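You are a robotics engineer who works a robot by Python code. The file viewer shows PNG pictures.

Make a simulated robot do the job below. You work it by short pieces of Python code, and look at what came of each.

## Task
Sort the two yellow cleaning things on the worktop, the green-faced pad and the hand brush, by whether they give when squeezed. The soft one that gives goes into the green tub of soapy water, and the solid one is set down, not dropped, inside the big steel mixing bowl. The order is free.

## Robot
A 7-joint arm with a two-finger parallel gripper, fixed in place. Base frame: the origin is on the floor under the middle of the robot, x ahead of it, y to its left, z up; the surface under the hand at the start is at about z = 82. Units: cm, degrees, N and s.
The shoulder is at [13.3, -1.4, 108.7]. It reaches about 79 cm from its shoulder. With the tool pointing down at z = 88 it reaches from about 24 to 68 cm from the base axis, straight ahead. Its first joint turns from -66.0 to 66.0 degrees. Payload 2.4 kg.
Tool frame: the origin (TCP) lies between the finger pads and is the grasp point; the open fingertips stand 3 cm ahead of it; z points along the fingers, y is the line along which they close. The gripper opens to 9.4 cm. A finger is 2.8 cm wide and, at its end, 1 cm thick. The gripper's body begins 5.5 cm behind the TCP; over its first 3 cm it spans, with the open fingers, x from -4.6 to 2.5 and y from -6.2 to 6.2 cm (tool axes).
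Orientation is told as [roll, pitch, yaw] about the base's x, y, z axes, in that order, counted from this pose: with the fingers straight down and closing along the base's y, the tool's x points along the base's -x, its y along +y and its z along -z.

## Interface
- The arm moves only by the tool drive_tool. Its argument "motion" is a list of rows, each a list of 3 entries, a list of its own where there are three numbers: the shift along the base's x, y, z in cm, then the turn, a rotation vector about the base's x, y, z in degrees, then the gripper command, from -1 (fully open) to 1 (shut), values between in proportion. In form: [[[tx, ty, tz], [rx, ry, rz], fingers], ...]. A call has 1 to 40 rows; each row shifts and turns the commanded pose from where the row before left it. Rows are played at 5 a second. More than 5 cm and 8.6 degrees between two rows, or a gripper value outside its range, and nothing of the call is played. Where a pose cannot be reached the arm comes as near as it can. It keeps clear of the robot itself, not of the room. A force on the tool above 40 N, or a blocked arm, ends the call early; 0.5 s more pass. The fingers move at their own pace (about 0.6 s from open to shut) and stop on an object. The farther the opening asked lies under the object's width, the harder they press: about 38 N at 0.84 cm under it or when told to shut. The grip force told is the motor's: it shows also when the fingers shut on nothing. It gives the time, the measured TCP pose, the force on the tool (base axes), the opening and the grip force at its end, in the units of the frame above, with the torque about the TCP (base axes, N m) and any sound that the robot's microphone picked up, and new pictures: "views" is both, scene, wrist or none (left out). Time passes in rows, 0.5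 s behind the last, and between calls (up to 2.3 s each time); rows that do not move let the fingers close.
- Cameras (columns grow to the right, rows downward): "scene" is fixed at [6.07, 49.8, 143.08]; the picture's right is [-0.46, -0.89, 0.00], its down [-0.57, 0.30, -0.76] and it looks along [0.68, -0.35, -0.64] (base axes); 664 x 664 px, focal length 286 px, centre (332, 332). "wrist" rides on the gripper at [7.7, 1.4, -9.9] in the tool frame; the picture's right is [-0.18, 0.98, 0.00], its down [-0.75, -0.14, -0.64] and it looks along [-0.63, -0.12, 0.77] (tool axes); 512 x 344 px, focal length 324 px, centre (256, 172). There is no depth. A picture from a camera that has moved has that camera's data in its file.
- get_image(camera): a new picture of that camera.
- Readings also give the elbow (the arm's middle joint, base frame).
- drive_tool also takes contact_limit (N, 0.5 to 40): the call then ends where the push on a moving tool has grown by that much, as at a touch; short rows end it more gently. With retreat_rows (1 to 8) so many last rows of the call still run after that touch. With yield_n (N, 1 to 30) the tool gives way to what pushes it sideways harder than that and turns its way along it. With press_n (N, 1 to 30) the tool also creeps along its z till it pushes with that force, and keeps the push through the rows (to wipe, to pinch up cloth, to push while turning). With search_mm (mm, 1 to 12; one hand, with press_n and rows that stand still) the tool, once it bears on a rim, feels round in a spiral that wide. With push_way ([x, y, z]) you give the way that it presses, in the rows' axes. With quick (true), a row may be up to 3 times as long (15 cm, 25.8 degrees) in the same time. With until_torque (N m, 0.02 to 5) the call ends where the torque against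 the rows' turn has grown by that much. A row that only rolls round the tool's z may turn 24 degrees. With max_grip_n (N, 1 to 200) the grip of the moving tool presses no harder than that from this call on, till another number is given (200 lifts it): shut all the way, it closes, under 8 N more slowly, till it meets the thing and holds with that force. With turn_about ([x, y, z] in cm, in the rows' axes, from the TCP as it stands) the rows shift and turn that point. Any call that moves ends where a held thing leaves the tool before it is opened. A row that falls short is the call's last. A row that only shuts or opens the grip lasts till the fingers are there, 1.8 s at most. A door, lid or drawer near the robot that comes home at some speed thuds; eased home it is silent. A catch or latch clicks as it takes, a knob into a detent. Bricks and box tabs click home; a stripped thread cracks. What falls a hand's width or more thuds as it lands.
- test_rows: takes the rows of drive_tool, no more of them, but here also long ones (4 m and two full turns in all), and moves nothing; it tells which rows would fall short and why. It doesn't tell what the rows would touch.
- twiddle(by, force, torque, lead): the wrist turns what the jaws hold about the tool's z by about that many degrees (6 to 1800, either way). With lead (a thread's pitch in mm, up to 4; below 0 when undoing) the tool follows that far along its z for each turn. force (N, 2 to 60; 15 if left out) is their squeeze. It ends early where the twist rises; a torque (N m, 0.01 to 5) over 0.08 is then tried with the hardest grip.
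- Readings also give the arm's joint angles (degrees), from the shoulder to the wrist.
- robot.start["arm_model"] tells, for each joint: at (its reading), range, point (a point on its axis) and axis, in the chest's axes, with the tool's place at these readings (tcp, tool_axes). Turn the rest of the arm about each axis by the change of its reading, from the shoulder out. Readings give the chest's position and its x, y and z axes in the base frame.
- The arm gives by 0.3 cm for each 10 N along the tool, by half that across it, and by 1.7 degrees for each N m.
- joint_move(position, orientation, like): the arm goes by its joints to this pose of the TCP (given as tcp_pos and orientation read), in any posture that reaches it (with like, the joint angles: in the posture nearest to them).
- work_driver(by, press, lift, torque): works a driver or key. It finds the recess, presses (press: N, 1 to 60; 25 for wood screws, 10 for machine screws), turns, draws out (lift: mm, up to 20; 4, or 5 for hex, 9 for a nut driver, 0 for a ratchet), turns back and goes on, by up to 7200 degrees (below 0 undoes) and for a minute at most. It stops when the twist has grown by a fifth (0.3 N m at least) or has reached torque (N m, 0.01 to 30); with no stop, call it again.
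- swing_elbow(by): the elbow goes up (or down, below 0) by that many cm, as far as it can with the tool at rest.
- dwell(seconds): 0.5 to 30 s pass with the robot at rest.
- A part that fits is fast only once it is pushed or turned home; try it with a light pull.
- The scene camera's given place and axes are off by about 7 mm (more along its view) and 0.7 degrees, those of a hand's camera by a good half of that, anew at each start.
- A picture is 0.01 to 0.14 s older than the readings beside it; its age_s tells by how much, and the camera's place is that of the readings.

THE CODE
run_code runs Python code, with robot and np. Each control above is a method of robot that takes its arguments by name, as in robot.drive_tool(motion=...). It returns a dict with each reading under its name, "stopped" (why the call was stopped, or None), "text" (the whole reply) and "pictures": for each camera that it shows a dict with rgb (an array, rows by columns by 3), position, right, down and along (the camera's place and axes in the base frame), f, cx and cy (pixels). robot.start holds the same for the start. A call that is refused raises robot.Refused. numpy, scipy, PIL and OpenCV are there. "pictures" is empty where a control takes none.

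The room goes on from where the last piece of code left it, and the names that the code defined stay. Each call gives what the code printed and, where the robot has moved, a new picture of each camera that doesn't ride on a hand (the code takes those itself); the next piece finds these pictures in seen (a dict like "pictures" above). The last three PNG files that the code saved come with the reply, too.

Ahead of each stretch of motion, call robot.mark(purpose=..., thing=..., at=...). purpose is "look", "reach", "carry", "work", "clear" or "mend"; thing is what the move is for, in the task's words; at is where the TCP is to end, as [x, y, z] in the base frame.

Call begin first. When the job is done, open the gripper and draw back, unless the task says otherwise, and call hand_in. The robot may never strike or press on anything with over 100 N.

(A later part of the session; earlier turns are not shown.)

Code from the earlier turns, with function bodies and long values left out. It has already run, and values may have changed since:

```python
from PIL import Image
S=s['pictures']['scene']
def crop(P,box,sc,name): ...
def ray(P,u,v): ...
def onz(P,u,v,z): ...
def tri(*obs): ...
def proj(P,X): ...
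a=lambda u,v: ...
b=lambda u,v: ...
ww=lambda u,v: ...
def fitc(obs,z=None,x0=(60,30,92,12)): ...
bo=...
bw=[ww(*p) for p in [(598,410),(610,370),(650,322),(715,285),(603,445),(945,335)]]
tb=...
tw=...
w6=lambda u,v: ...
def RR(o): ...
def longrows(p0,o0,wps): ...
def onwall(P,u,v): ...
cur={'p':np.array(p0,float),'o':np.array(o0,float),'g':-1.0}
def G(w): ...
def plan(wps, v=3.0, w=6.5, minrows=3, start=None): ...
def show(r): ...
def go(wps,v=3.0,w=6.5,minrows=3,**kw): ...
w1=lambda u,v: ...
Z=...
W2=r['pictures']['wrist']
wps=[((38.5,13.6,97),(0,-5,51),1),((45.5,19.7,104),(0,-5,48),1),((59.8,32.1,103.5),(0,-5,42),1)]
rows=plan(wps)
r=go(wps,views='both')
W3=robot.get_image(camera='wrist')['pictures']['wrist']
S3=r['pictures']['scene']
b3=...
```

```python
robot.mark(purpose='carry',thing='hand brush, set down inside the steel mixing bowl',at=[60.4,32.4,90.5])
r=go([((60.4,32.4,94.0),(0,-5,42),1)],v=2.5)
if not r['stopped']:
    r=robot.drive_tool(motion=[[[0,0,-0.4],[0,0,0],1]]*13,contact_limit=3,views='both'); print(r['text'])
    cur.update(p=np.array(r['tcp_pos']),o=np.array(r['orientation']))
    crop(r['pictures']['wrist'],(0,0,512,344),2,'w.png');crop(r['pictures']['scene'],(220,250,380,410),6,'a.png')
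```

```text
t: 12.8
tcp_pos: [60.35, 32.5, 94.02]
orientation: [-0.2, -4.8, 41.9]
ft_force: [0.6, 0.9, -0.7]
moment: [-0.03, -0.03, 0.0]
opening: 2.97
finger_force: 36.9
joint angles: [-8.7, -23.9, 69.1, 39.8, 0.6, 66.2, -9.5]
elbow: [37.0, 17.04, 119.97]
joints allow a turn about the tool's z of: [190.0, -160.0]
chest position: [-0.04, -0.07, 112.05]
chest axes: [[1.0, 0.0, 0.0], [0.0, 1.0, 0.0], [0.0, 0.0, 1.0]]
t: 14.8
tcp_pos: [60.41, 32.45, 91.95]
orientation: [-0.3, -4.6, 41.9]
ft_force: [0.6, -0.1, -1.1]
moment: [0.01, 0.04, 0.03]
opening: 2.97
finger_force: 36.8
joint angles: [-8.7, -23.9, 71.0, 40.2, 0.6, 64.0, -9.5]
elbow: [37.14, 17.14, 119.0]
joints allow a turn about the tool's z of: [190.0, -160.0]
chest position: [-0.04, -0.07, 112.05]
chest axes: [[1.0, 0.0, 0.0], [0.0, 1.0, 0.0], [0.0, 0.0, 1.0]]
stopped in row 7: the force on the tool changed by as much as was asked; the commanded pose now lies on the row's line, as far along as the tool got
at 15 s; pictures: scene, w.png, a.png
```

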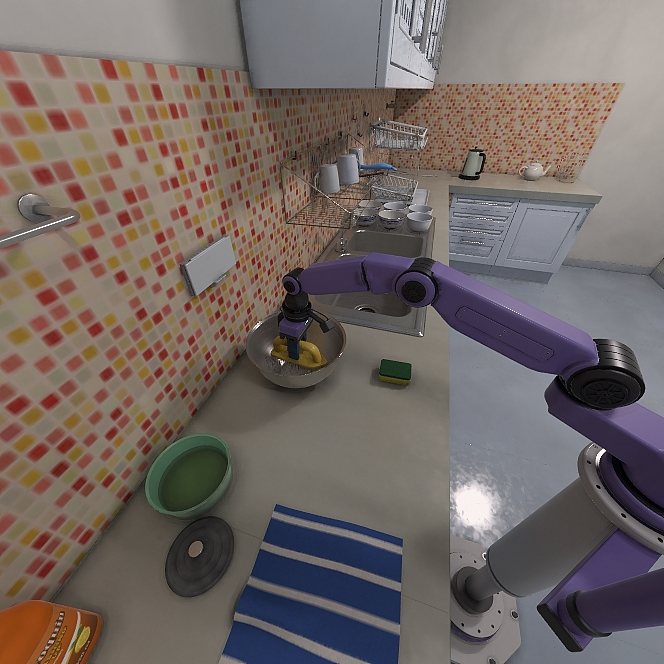

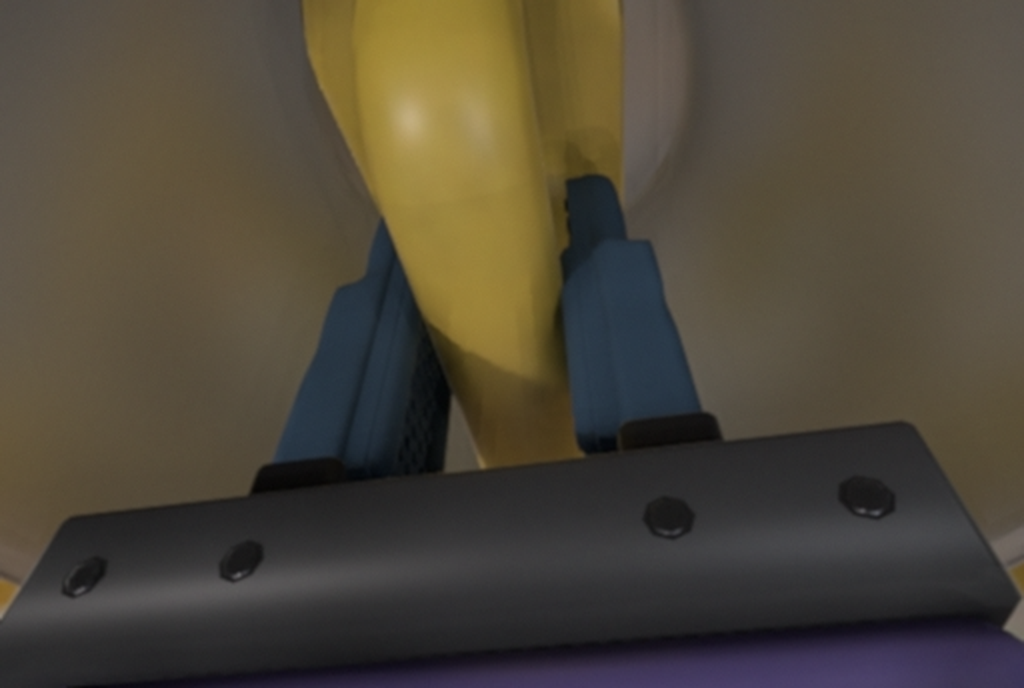

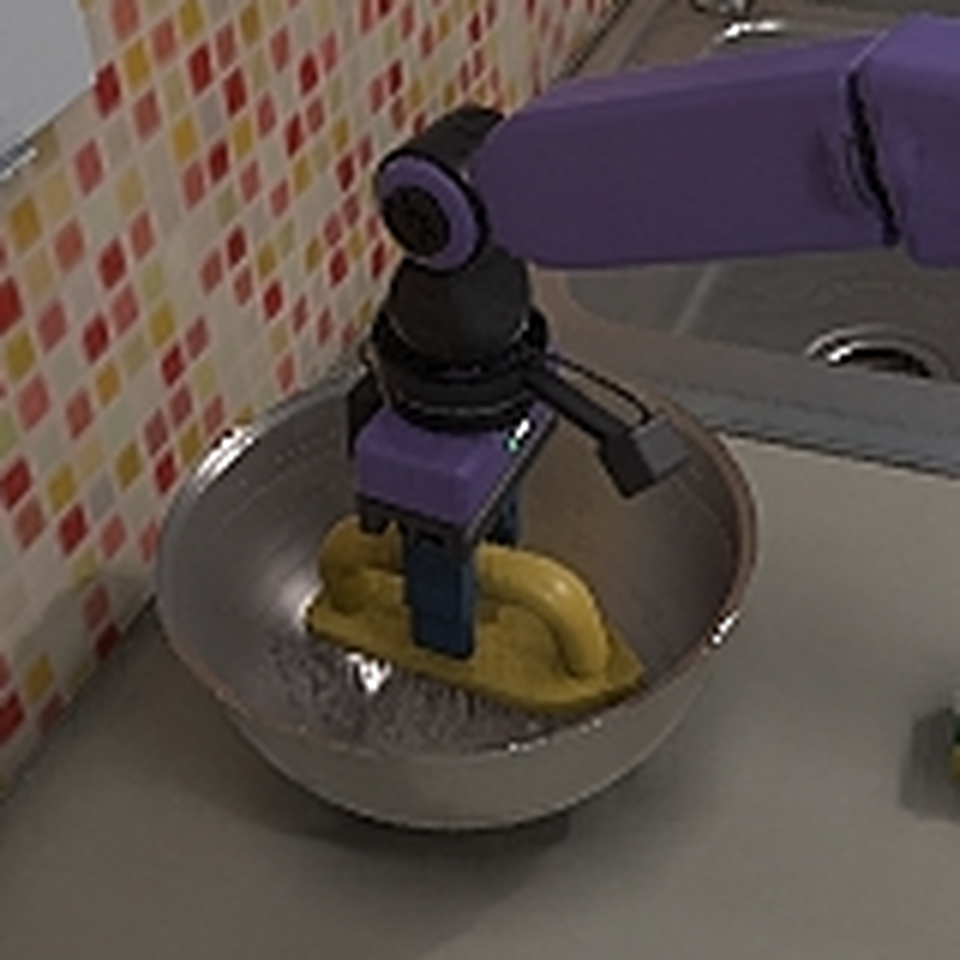

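```python
d=robot.dwell(seconds=0.6); show(d)
S4=robot.get_image(camera='scene')['pictures']['scene']; W4=robot.get_image(camera='wrist')['pictures']['wrist']
A=np.array(Image.fromarray(S['rgb']).crop((235,295,365,405)).resize((1040,880),Image.LANCZOS).convert('L'));B=np.array(Image.fromarray(S4['rgb']).crop((235,295,365,405)).resize((1040,880),Image.LANCZOS).convert('L'))
Image.fromarray(np.dstack([A,B,B])).save('b.png')
```

```text
{'t': 15.3, 'stopped': None, 'tcp_pos': [60.37, 32.41, 92.0], 'orientation': [-0.3, -4.6, 41.9], 'ft_force': [0.0, 0.2, -1.2], 'moment': [-0.02, 0.02, 0.03], 'opening': 2.97, 'finger_force': 37.0, 'joint angles': [-8.5, -24.1, 70.8, 40.6, 0.6, 63.8, -9.5], 'elbow': [37.22, 17.45, 118.95]}
at 15 s; pictures: scene, b.png
```

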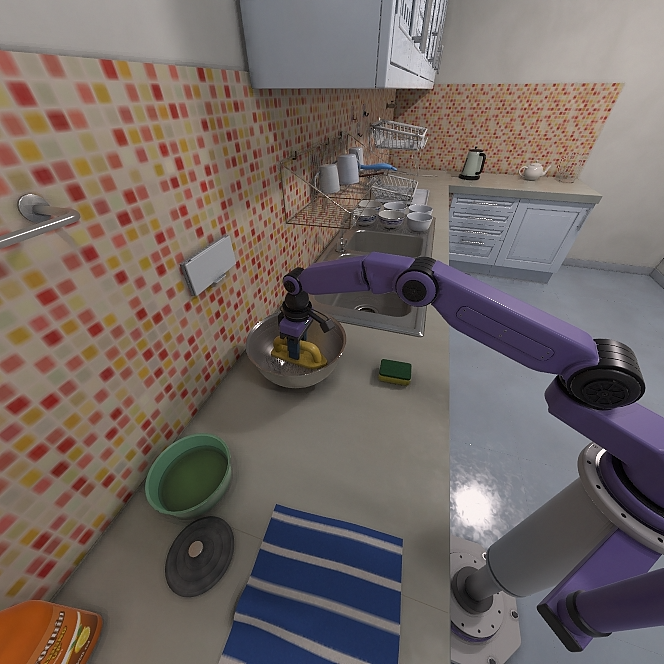

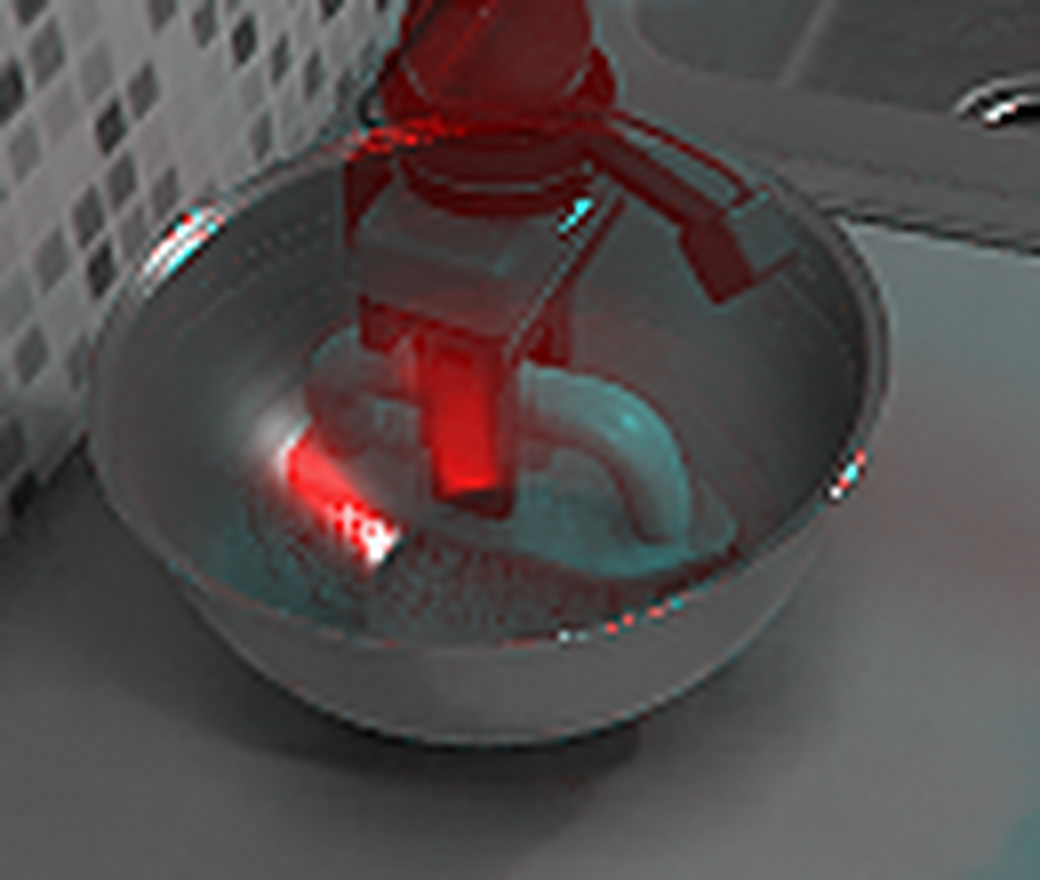

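```python
rows=[[[-0.1,-0.09,-0.2],[0,0,0],1]]*3+[[[0,0,-0.2],[0,0,0],1]]*9
r=robot.drive_tool(motion=rows,contact_limit=4,views='both'); print(r['text'])
cur.update(p=np.array(r['tcp_pos']),o=np.array(r['orientation']))
crop(r['pictures']['wrist'],(0,0,512,344),2,'w.png');crop(r['pictures']['scene'],(220,250,380,410),6,'a.png')
```

```text
t: 16.5
tcp_pos: [60.34, 32.23, 92.01]
orientation: [-0.3, -4.6, 41.9]
ft_force: [1.0, 0.2, 1.0]
moment: [-0.08, 0.04, 0.0]
opening: 2.97
finger_force: 37.0
joint angles: [-8.5, -24.1, 70.7, 40.9, 0.6, 63.6, -9.5]
elbow: [36.99, 17.29, 119.19]
joints allow a turn about the tool's z of: [190.0, -160.0]
chest position: [-0.04, -0.07, 112.05]
chest axes: [[1.0, 0.0, 0.0], [0.0, 1.0, 0.0], [0.0, 0.0, 1.0]]
stopped in row 3: the force on the tool changed by as much as was asked; the commanded pose now lies on the row's line, as far along as the tool got
at 16 s; pictures: scene, w.png, a.png
```

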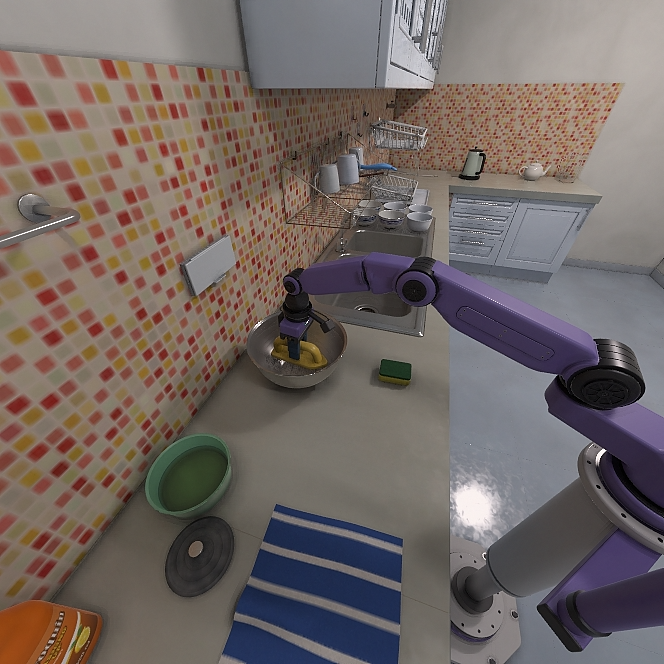

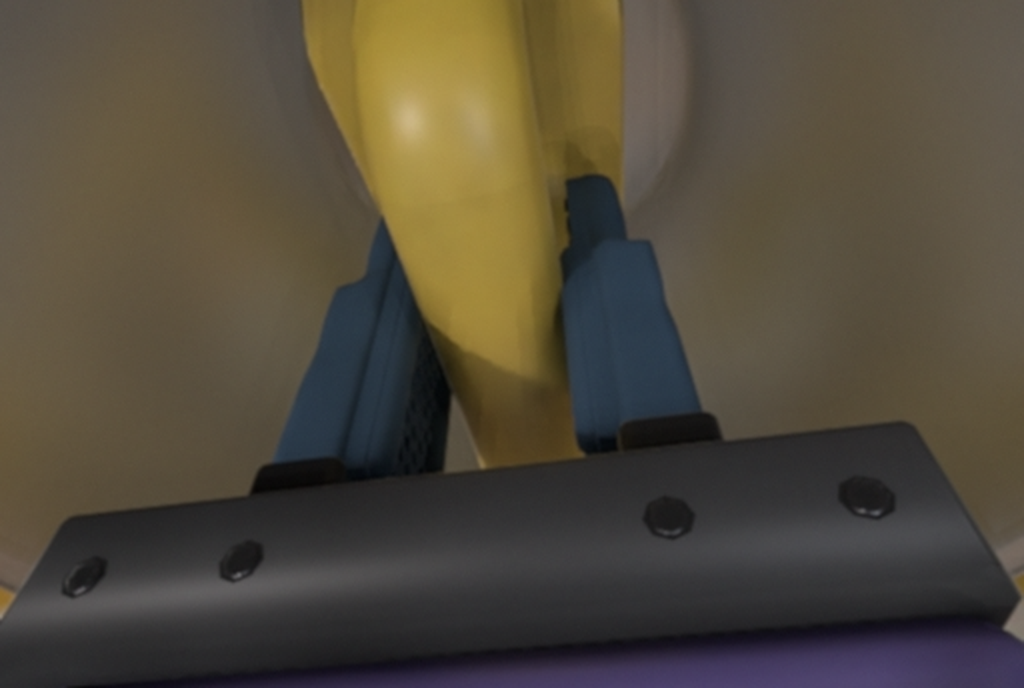

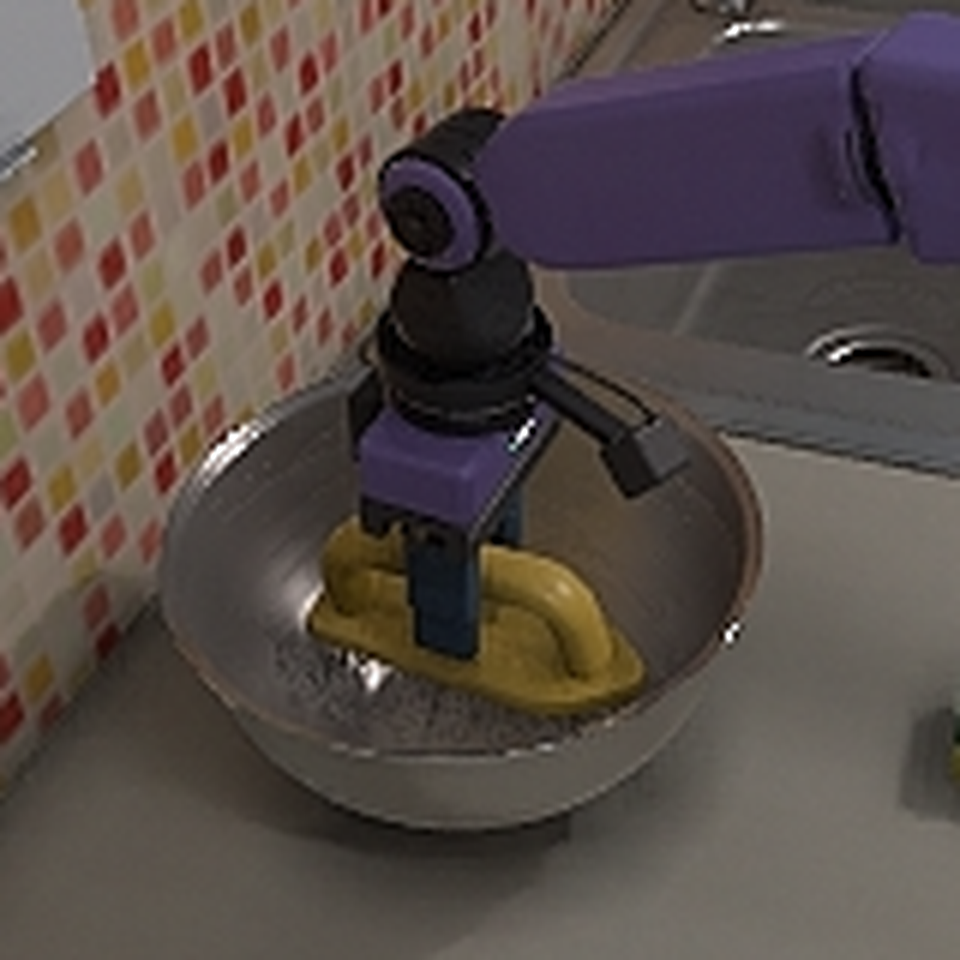

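```python
robot.mark(purpose='clear',thing='hand brush',at=[59.5,31.4,100])
r=robot.drive_tool(motion=[[[0,0,0],[0,0,0],G(5.5)]]); print(r['text']); cur['g']=G(5.5)
wps=[((59.8,31.7,98.5),(0,-6,42),G(5.5)),((54,23.5,101.5),(0,-12,45),G(7)),((46.5,12,98.5),(0,-19,48),G(8.2)),((43.9,7.5,92.5),(0,-20,48),G(8.2))]
rows=plan(wps); print(len(rows),robot.test_rows(motion=rows)['text'])
robot.mark(purpose='reach',thing='green-faced pad',at=[45.25,8.95,85.9])
r=go(wps,views='both')
W5=robot.get_image(camera='wrist')['pictures']['wrist'];S5=r['pictures']['scene']
crop(W5,(0,0,512,344),2,'w.png');crop(S5,(235,270,435,410),5,'a.png')
```

```text
t: 17.1
tcp_pos: [60.28, 32.4, 91.77]
orientation: [-0.1, -5.2, 41.9]
ft_force: [0.0, -0.3, -0.3]
mean force: [0.5, 0.33, 0.68]
moment: [0.0, 0.0, 0.02]
opening: 5.48
finger_force: 0.0
joint angles: [-8.2, -24.5, 70.6, 41.4, 0.8, 62.9, -9.6]
elbow: [37.33, 17.22, 118.94]
joints allow a turn about the tool's z of: [190.0, -160.0]
chest position: [-0.04, -0.07, 112.05]
chest axes: [[1.0, 0.0, 0.0], [0.0, 1.0, 0.0], [0.0, 0.0, 1.0]]
16 every row is in reach
t: 20.8
tcp_pos: [43.99, 7.48, 92.24]
orientation: [0.1, -20.4, 48.1]
ft_force: [0.9, -0.5, 0.0]
moment: [0.03, 0.0, 0.0]
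opening: 8.19
finger_force: 0.1
joint angles: [52.5, -74.9, 36.8, 116.9, 49.0, 11.7, -72.7]
elbow: [26.29, -3.48, 133.2]
joints allow a turn about the tool's z of: [300.0, -110.0]
chest position: [-0.04, -0.07, 112.05]
chest axes: [[1.0, 0.0, 0.0], [0.0, 1.0, 0.0], [0.0, 0.0, 1.0]]
at 21 s; pictures: scene, w.png, a.png
```

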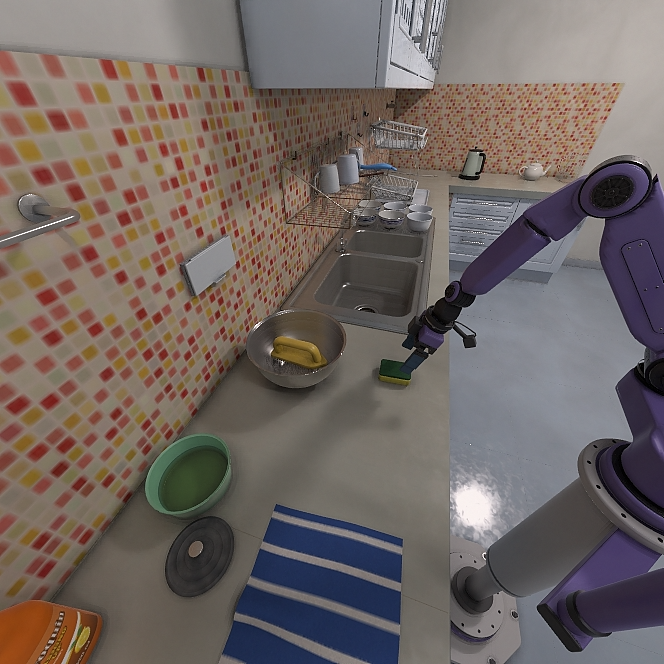

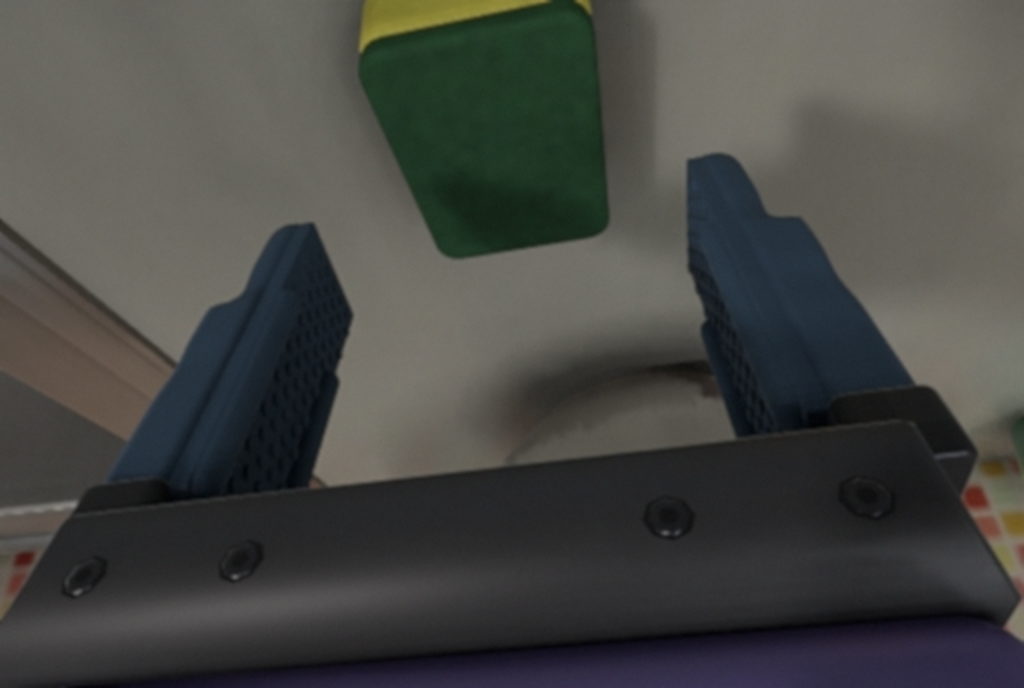

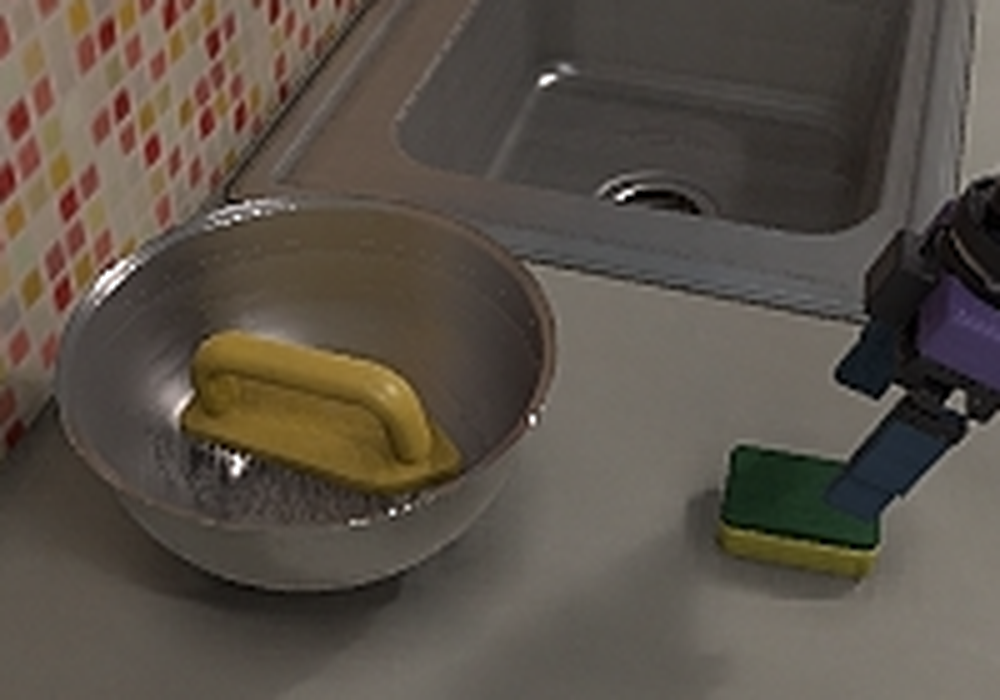

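```python
w5=lambda u,v:(W5,u/2,v/2)
w2=lambda u,v:(W2,u/2,v/2)
C=[tri(w5(352,45),w1(168,80),w2(35,197)),tri(w5(592,0),w1(335,50),w2(268,166)),tri(w5(445,262),w1(272,275),w2(200,420)),tri(w5(611,234),w1(402,252),w6(620,668))]
print(C)
Q=np.array([onz(*w5(*p),84.9) for p in [(352,45),(592,0),(445,262),(611,234)]]);print(Q.round(2),Q.mean(0))
print(robot.test_rows(motion=plan([((45.25,8.95,85.9),(0,-20,48),G(8.0))],v=2.5))['text'])
```

```text
[(array([45.63,  4.32, 84.39]), [0.02, 0.01, 0.03]), (array([41.21,  8.27, 84.41]), [0.13, 0.09, 0.04]), (array([51.31, 10.77, 84.58]), [0.11, 0.08, 0.04]), (array([46.49, 14.46, 84.77]), [0.28, 0.03, 0.29])]
[[45.3   4.19 84.9 ]
 [41.15  8.06 84.9 ]
 [51.12 10.59 84.9 ]
 [46.75 14.44 84.9 ]] [46.08139223  9.32132979 84.9       ]
every row is in reach
at 21 s; pictures: scene
```

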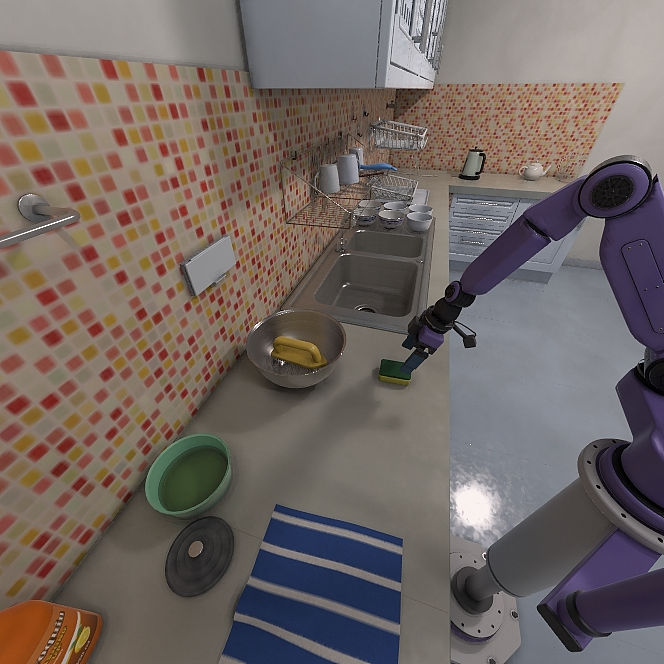

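```python
robot.mark(purpose='reach',thing='green-faced pad',at=[45.5,8.8,85.8])
r=go([((45.5,8.8,85.8),(0,-20,48),G(7.8))],v=2.0)
if not r['stopped'] and abs(r['ft_force'][2])<4:
    robot.mark(purpose='work',thing='green-faced pad (squeeze to feel if it gives)',at=[45.5,8.8,85.8])
    r=robot.drive_tool(motion=[Z],max_grip_n=4); show(r)
    r=robot.drive_tool(motion=[Z],max_grip_n=12,views='wrist'); show(r)
    cur['g']=1.0
    crop(r['pictures']['wrist'],(0,0,512,344),2,'w.png')
```

```text
t: 22.3
tcp_pos: [45.4, 8.65, 85.63]
orientation: [0.2, -20.3, 48.0]
ft_force: [-0.3, -0.5, -0.5]
moment: [0.0, 0.02, 0.02]
opening: 7.87
finger_force: 0.1
joint angles: [58.0, -81.9, 51.1, 106.7, 66.6, 9.1, -89.1]
elbow: [29.21, -1.67, 128.22]
joints allow a turn about the tool's z of: [340.0, -100.0]
chest position: [-0.04, -0.07, 112.05]
chest axes: [[1.0, 0.0, 0.0], [0.0, 1.0, 0.0], [0.0, 0.0, 1.0]]
{'t': 24.5, 'stopped': None, 'tcp_pos': [45.41, 8.65, 85.59], 'orientation': [0.2, -20.3, 48.0], 'ft_force': [-0.2, -0.1, 0.6], 'moment': [0.0, 0.01, 0.01], 'opening': 5.59, 'finger_force': 2.8, 'joint angles': [58.1, -82.0, 51.2, 106.6, 66.6, 9.1, -89.1], 'elbow': [29.21, -1.67, 128.22]}
{'t': 25.2, 'stopped': None, 'tcp_pos': [45.41, 8.65, 85.61], 'orientation': [0.2, -20.3, 48.0], 'ft_force': [0.5, 0.2, 0.4], 'moment': [0.01, -0.02, 0.0], 'opening': 5.04, 'finger_force': 4.7, 'joint angles': [58.1, -82.0, 51.2, 106.6, 66.6, 9.1, -89.1], 'elbow': [29.21, -1.67, 128.22]}
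at 25 s; pictures: scene, w.png
```

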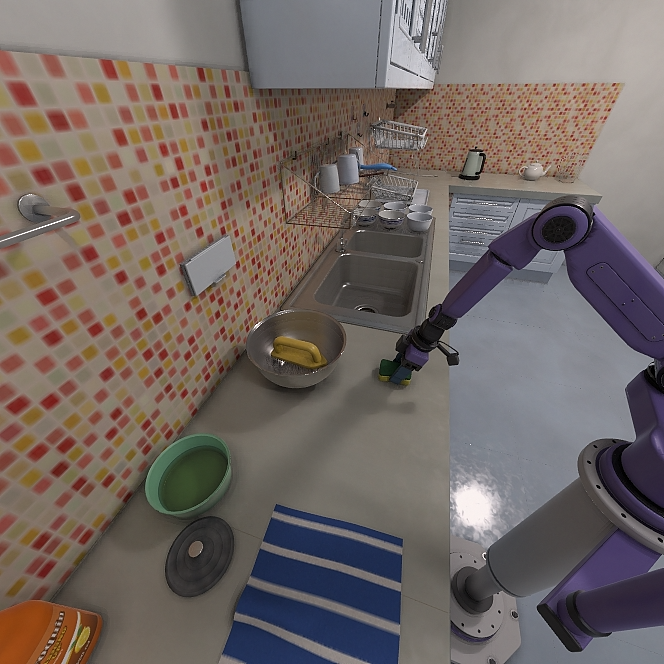

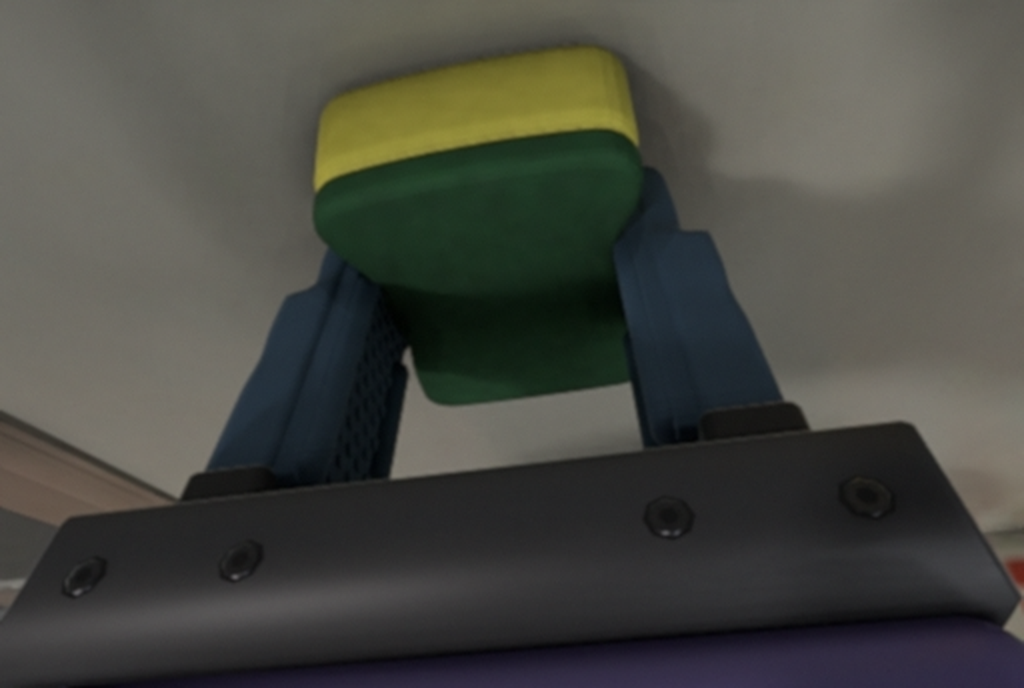

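```python
wps=[((44.2,10.5,92.5),(0,-20,48),1),((38,32,96.5),(0,-20,51),1),((39.3,60.6,95.5),(0,-20,55),1)]
rows=plan(wps,v=3.2); t=robot.test_rows(motion=rows+[[[0.8,1.15,-9.5],[0,0,0],1]]); print(len(rows),t['text'])
if 'every row' in t['text']:
    robot.mark(purpose='carry',thing='green-faced pad into the green tub of soapy water',at=[40.1,61.75,86.3])
    r=go(wps,v=3.2,max_grip_n=6,views='both')
    W6=robot.get_image(camera='wrist')['pictures']['wrist'];S6=r['pictures']['scene']
    crop(W6,(0,0,512,344),2,'w.png');crop(S6,(120,390,280,550),6,'a.png')
```

```text
21 every row is in reach
t: 29.7
tcp_pos: [39.17, 60.61, 95.4]
orientation: [0.1, -20.2, 54.8]
ft_force: [0.1, -0.3, 0.9]
moment: [0.02, 0.0, 0.0]
opening: 5.01
finger_force: 4.7
joint angles: [-53.6, -4.6, 61.2, 55.7, -1.4, 42.9, 4.3]
elbow: [22.12, 33.57, 123.69]
joints allow a turn about the tool's z of: [170.0, -180.0]
chest position: [-0.04, -0.07, 112.05]
chest axes: [[1.0, 0.0, 0.0], [0.0, 1.0, 0.0], [0.0, 0.0, 1.0]]
at 30 s; pictures: scene, w.png, a.png
```

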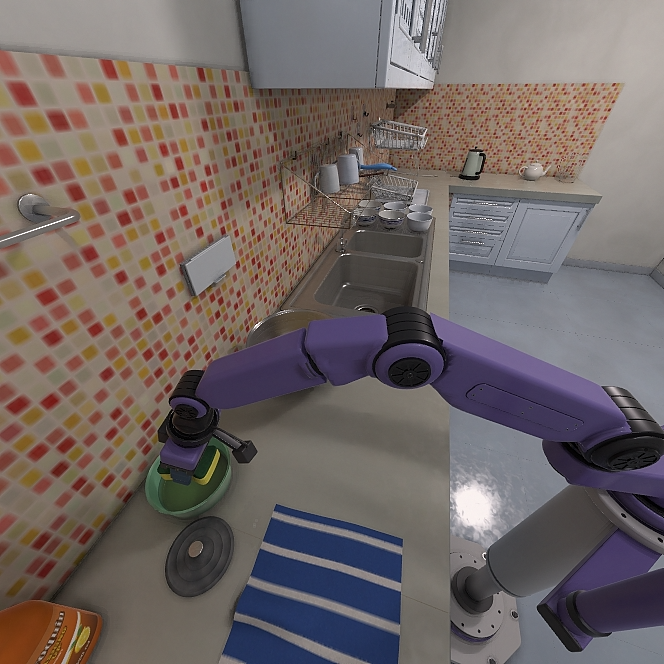

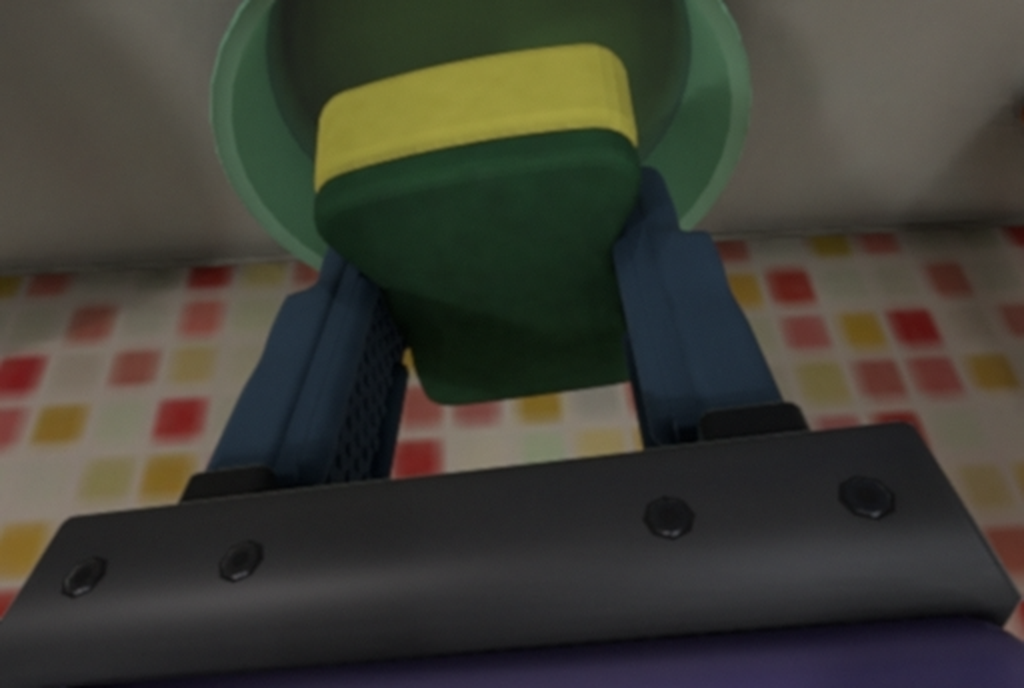

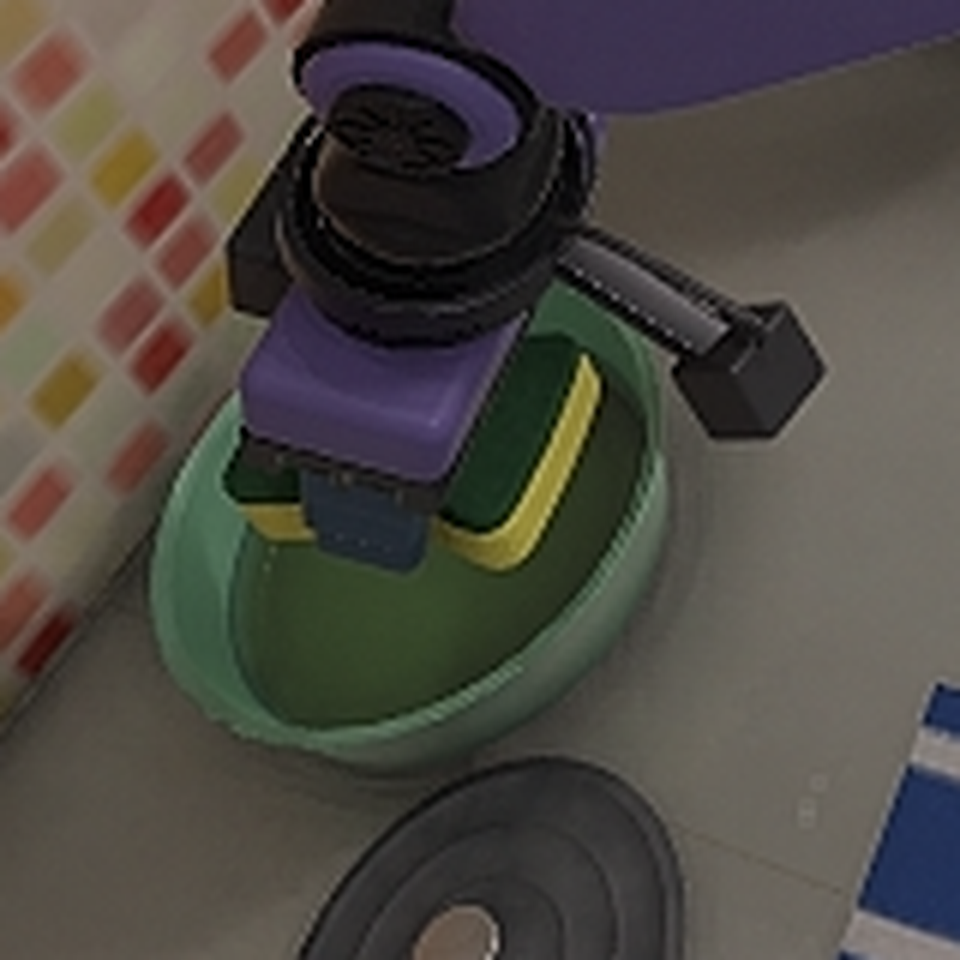

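```python
t6=[(W6,u/2,v/2) for u,v in [(243,0),(217,55),(210,110),(222,165),(255,220),(315,270),(700,222),(735,165),(751,100),(745,45),(725,0)]]
wt6=[(W6,u/2,v/2) for u,v in [(272,0),(265,45),(278,110),(310,160),(650,155),(680,105),(692,50),(686,0)]]
print(fitc(t6+tb,None,(40,62,88,7.6)))
for z in (87,87.5,88,88.5,89): print(fitc(t6,z,(40,62,88,7.6)),fitc(tb,z,(40,62,88,7.6)))
print('water',fitc(wt6+tw,None,(40,62,84,6.6)))
for z in (83,84,85): print(fitc(wt6,z,(40,62,88,7.6)),fitc(tw,z,(40,62,88,7.6)))
```

```text
(array([41.14, 62.56, 87.52,  7.67]), np.float64(0.87))
(array([42.33, 63.41, 87.  ,  8.05]), np.float64(0.06)) (array([41.1 , 62.73, 87.  ,  7.73]), np.float64(0.12))
(array([41.99, 63.05, 87.5 ,  7.78]), np.float64(0.06)) (array([40.79, 62.61, 87.5 ,  7.66]), np.float64(0.12))
(array([41.64, 62.7 , 88.  ,  7.52]), np.float64(0.06)) (array([40.48, 62.5 , 88.  ,  7.59]), np.float64(0.12))
(array([41.29, 62.34, 88.5 ,  7.25]), np.float64(0.05)) (array([40.17, 62.38, 88.5 ,  7.52]), np.float64(0.12))
(array([40.94, 61.99, 89.  ,  6.98]), np.float64(0.05)) (array([39.85, 62.27, 89.  ,  7.45]), np.float64(0.12))
water (array([41.26, 62.59, 84.29,  6.64]), np.float64(0.52))
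(array([42.59, 63.69, 83.  ,  7.22]), np.float64(0.01)) (array([41.62, 62.84, 83.  ,  6.86]), np.float64(0.16))
(array([42.03, 63.11, 84.  ,  6.84]), np.float64(0.01)) (array([41.03, 62.63, 84.  ,  6.75]), np.float64(0.16))
(array([41.47, 62.53, 85.  ,  6.46]), np.float64(0.01)) (array([40.44, 62.41, 85.  ,  6.63]), np.float64(0.16))
at 30 s; pictures: none, as the robot has not moved
```

```python
robot.mark(purpose='carry',thing='green-faced pad into the green tub of soapy water',at=[40.95,61.9,86.7])
r=go([((40.85,61.8,91.8),(0,-20,55),1),((40.95,61.9,86.7),(0,-20,55),1)],v=1.4,views='both')
crop(r['pictures']['wrist'],(0,0,512,344),2,'w.png');crop(r['pictures']['scene'],(120,390,280,550),6,'a.png')
```

```text
t: 31.8
tcp_pos: [41.03, 61.84, 86.73]
orientation: [0.2, -20.4, 54.9]
ft_force: [-0.9, -0.4, 1.0]
moment: [0.0, -0.02, 0.01]
opening: 5.01
finger_force: 4.8
joint angles: [-53.5, -3.8, 77.9, 40.1, -1.0, 41.7, 3.0]
elbow: [23.45, 35.21, 115.71]
joints allow a turn about the tool's z of: [170.0, -180.0]
chest position: [-0.04, -0.07, 112.05]
chest axes: [[1.0, 0.0, 0.0], [0.0, 1.0, 0.0], [0.0, 0.0, 1.0]]
at 32 s; pictures: scene, w.png, a.png
```

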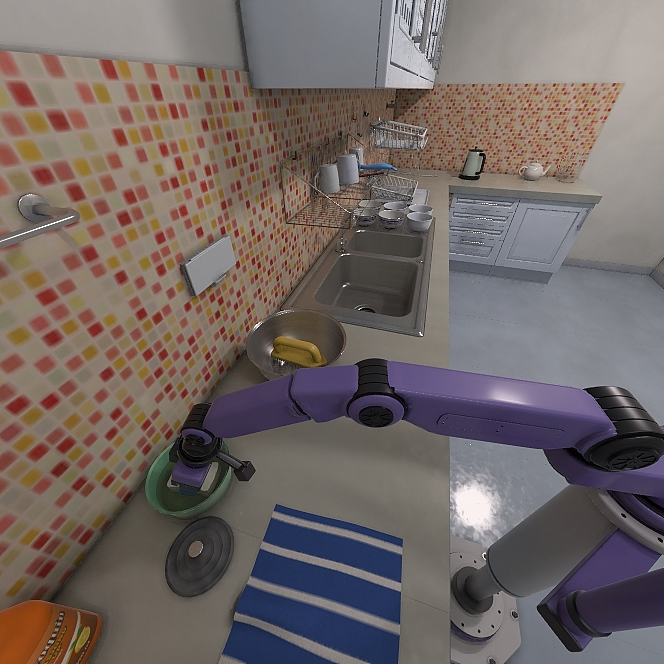

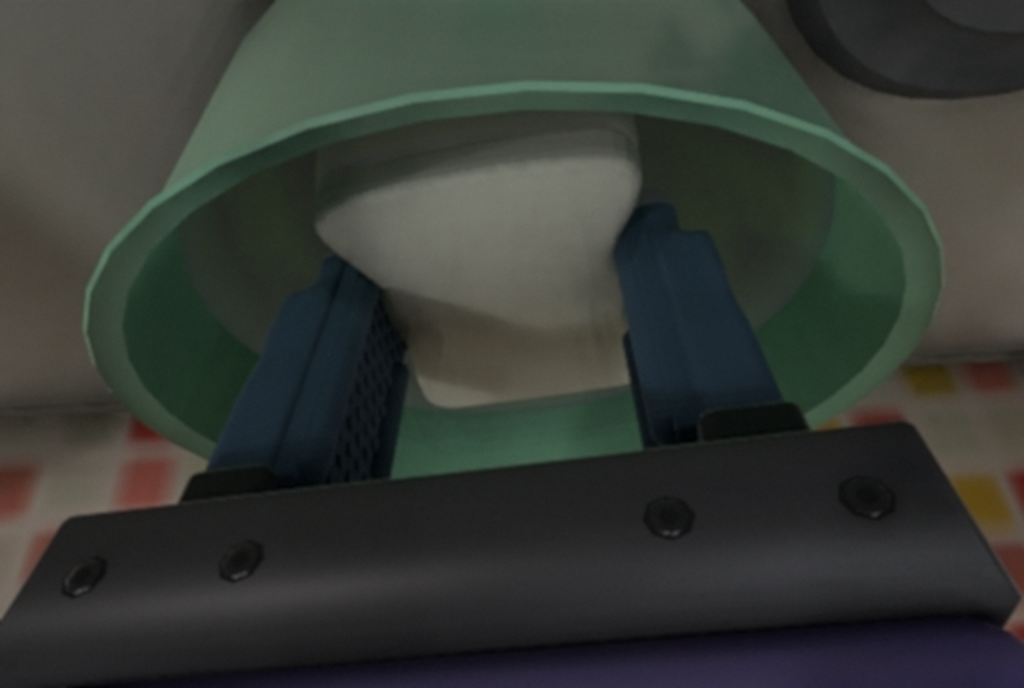

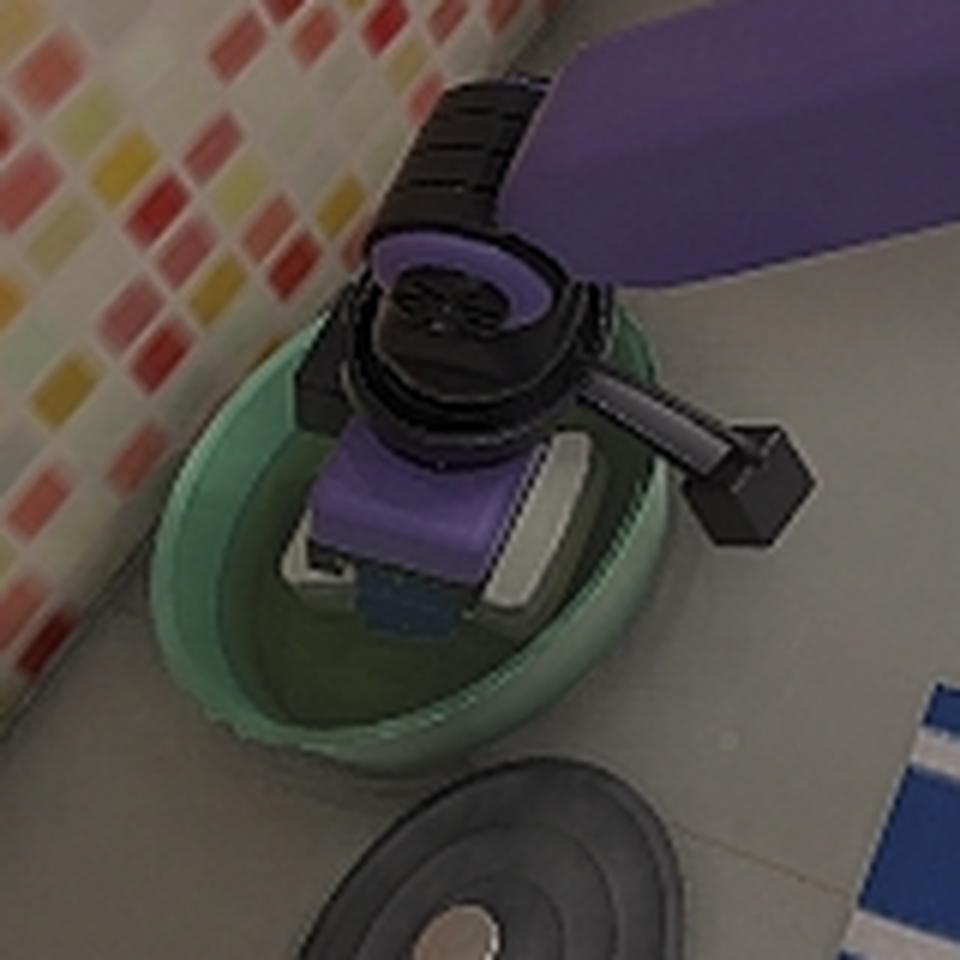

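```python
robot.mark(purpose='clear',thing='green-faced pad',at=[34,51,106])
r=robot.drive_tool(motion=[[[0,0,0],[0,0,0],G(7.2)]],max_grip_n=200); show(r); cur['g']=G(7.2)
if r['opening']>6.6:
    r=go([((40.2,60.8,93.5),(0,-20,55),G(7.2)),((38,57.5,100),(0,-18,55),G(8.5)),((34,51,106),(0,-12,55),-1)],v=2.6,views='both')
    crop(r['pictures']['wrist'],(0,0,512,344),2,'w.png');crop(r['pictures']['scene'],(120,290,380,610),3,'a.png')
```

```text
{'t': 32.6, 'stopped': None, 'tcp_pos': [41.0, 61.89, 86.61], 'orientation': [0.2, -20.3, 55.1], 'ft_force': [-0.2, 0.1, -0.5], 'moment': [-0.01, 0.0, 0.02], 'opening': 7.21, 'finger_force': 0.1, 'joint angles': [-53.4, -3.9, 77.7, 40.7, -0.8, 41.3, 2.6], 'elbow': [23.74, 35.19, 115.3]}
t: 35.4
tcp_pos: [33.87, 50.94, 105.95]
orientation: [0.0, -12.5, 55.3]
ft_force: [-0.2, -1.1, -0.3]
moment: [-0.05, 0.01, -0.01]
opening: 9.19
finger_force: 0.1
joint angles: [-50.0, -8.4, 33.6, 82.8, -0.9, 51.2, 3.7]
elbow: [18.18, 25.82, 134.69]
joints allow a turn about the tool's z of: [170.0, -180.0]
chest position: [-0.04, -0.07, 112.05]
chest axes: [[1.0, 0.0, 0.0], [0.0, 1.0, 0.0], [0.0, 0.0, 1.0]]
at 35 s; pictures: scene, w.png, a.png
```

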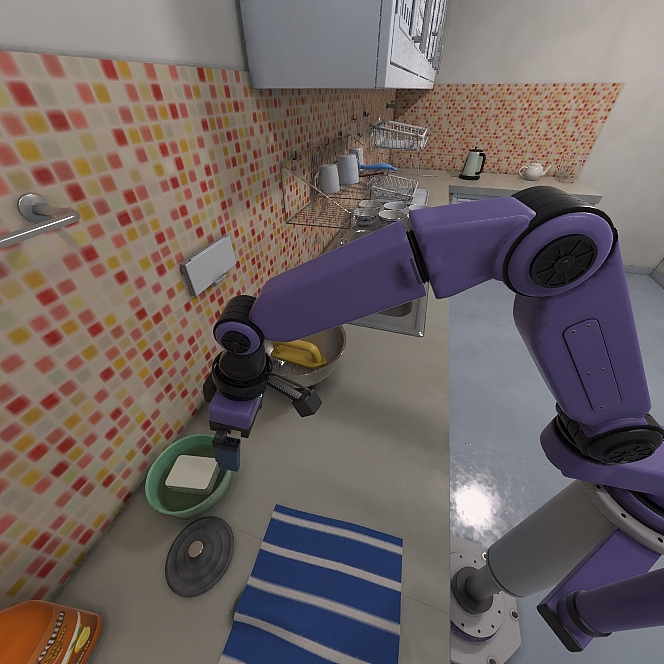

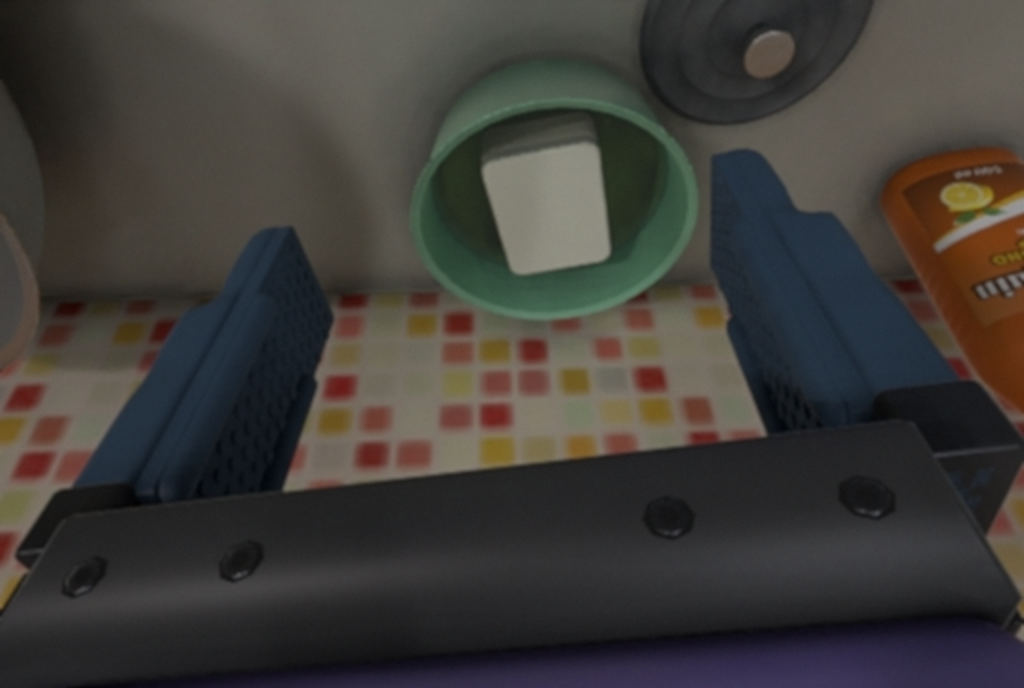

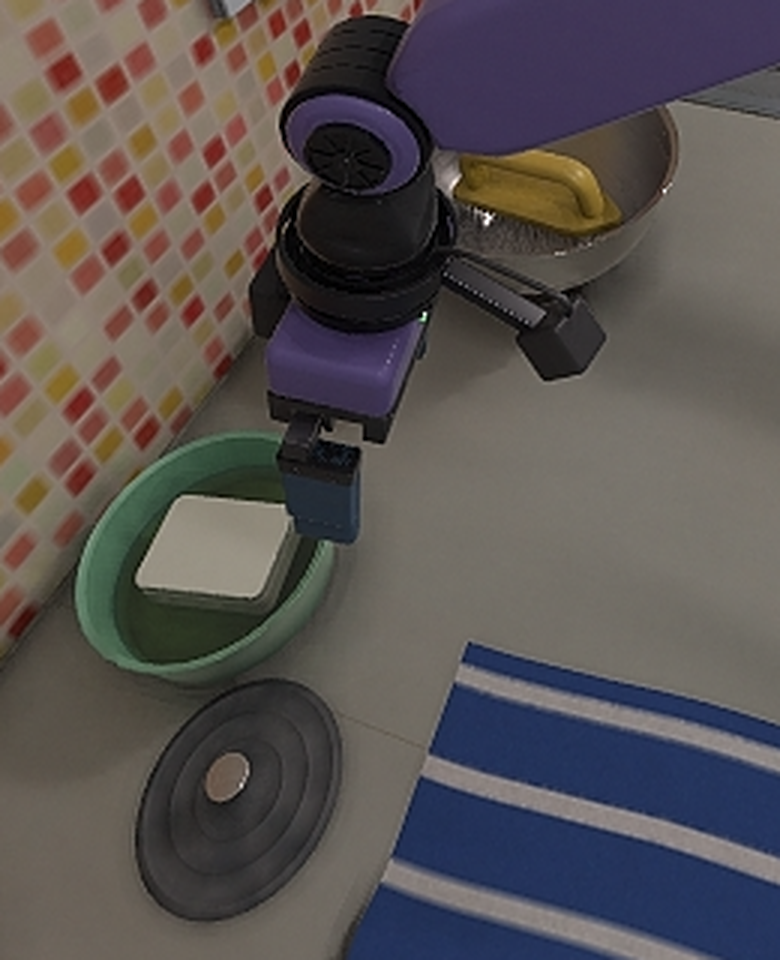

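Request:
hand_in()

```text
Handed in.
```

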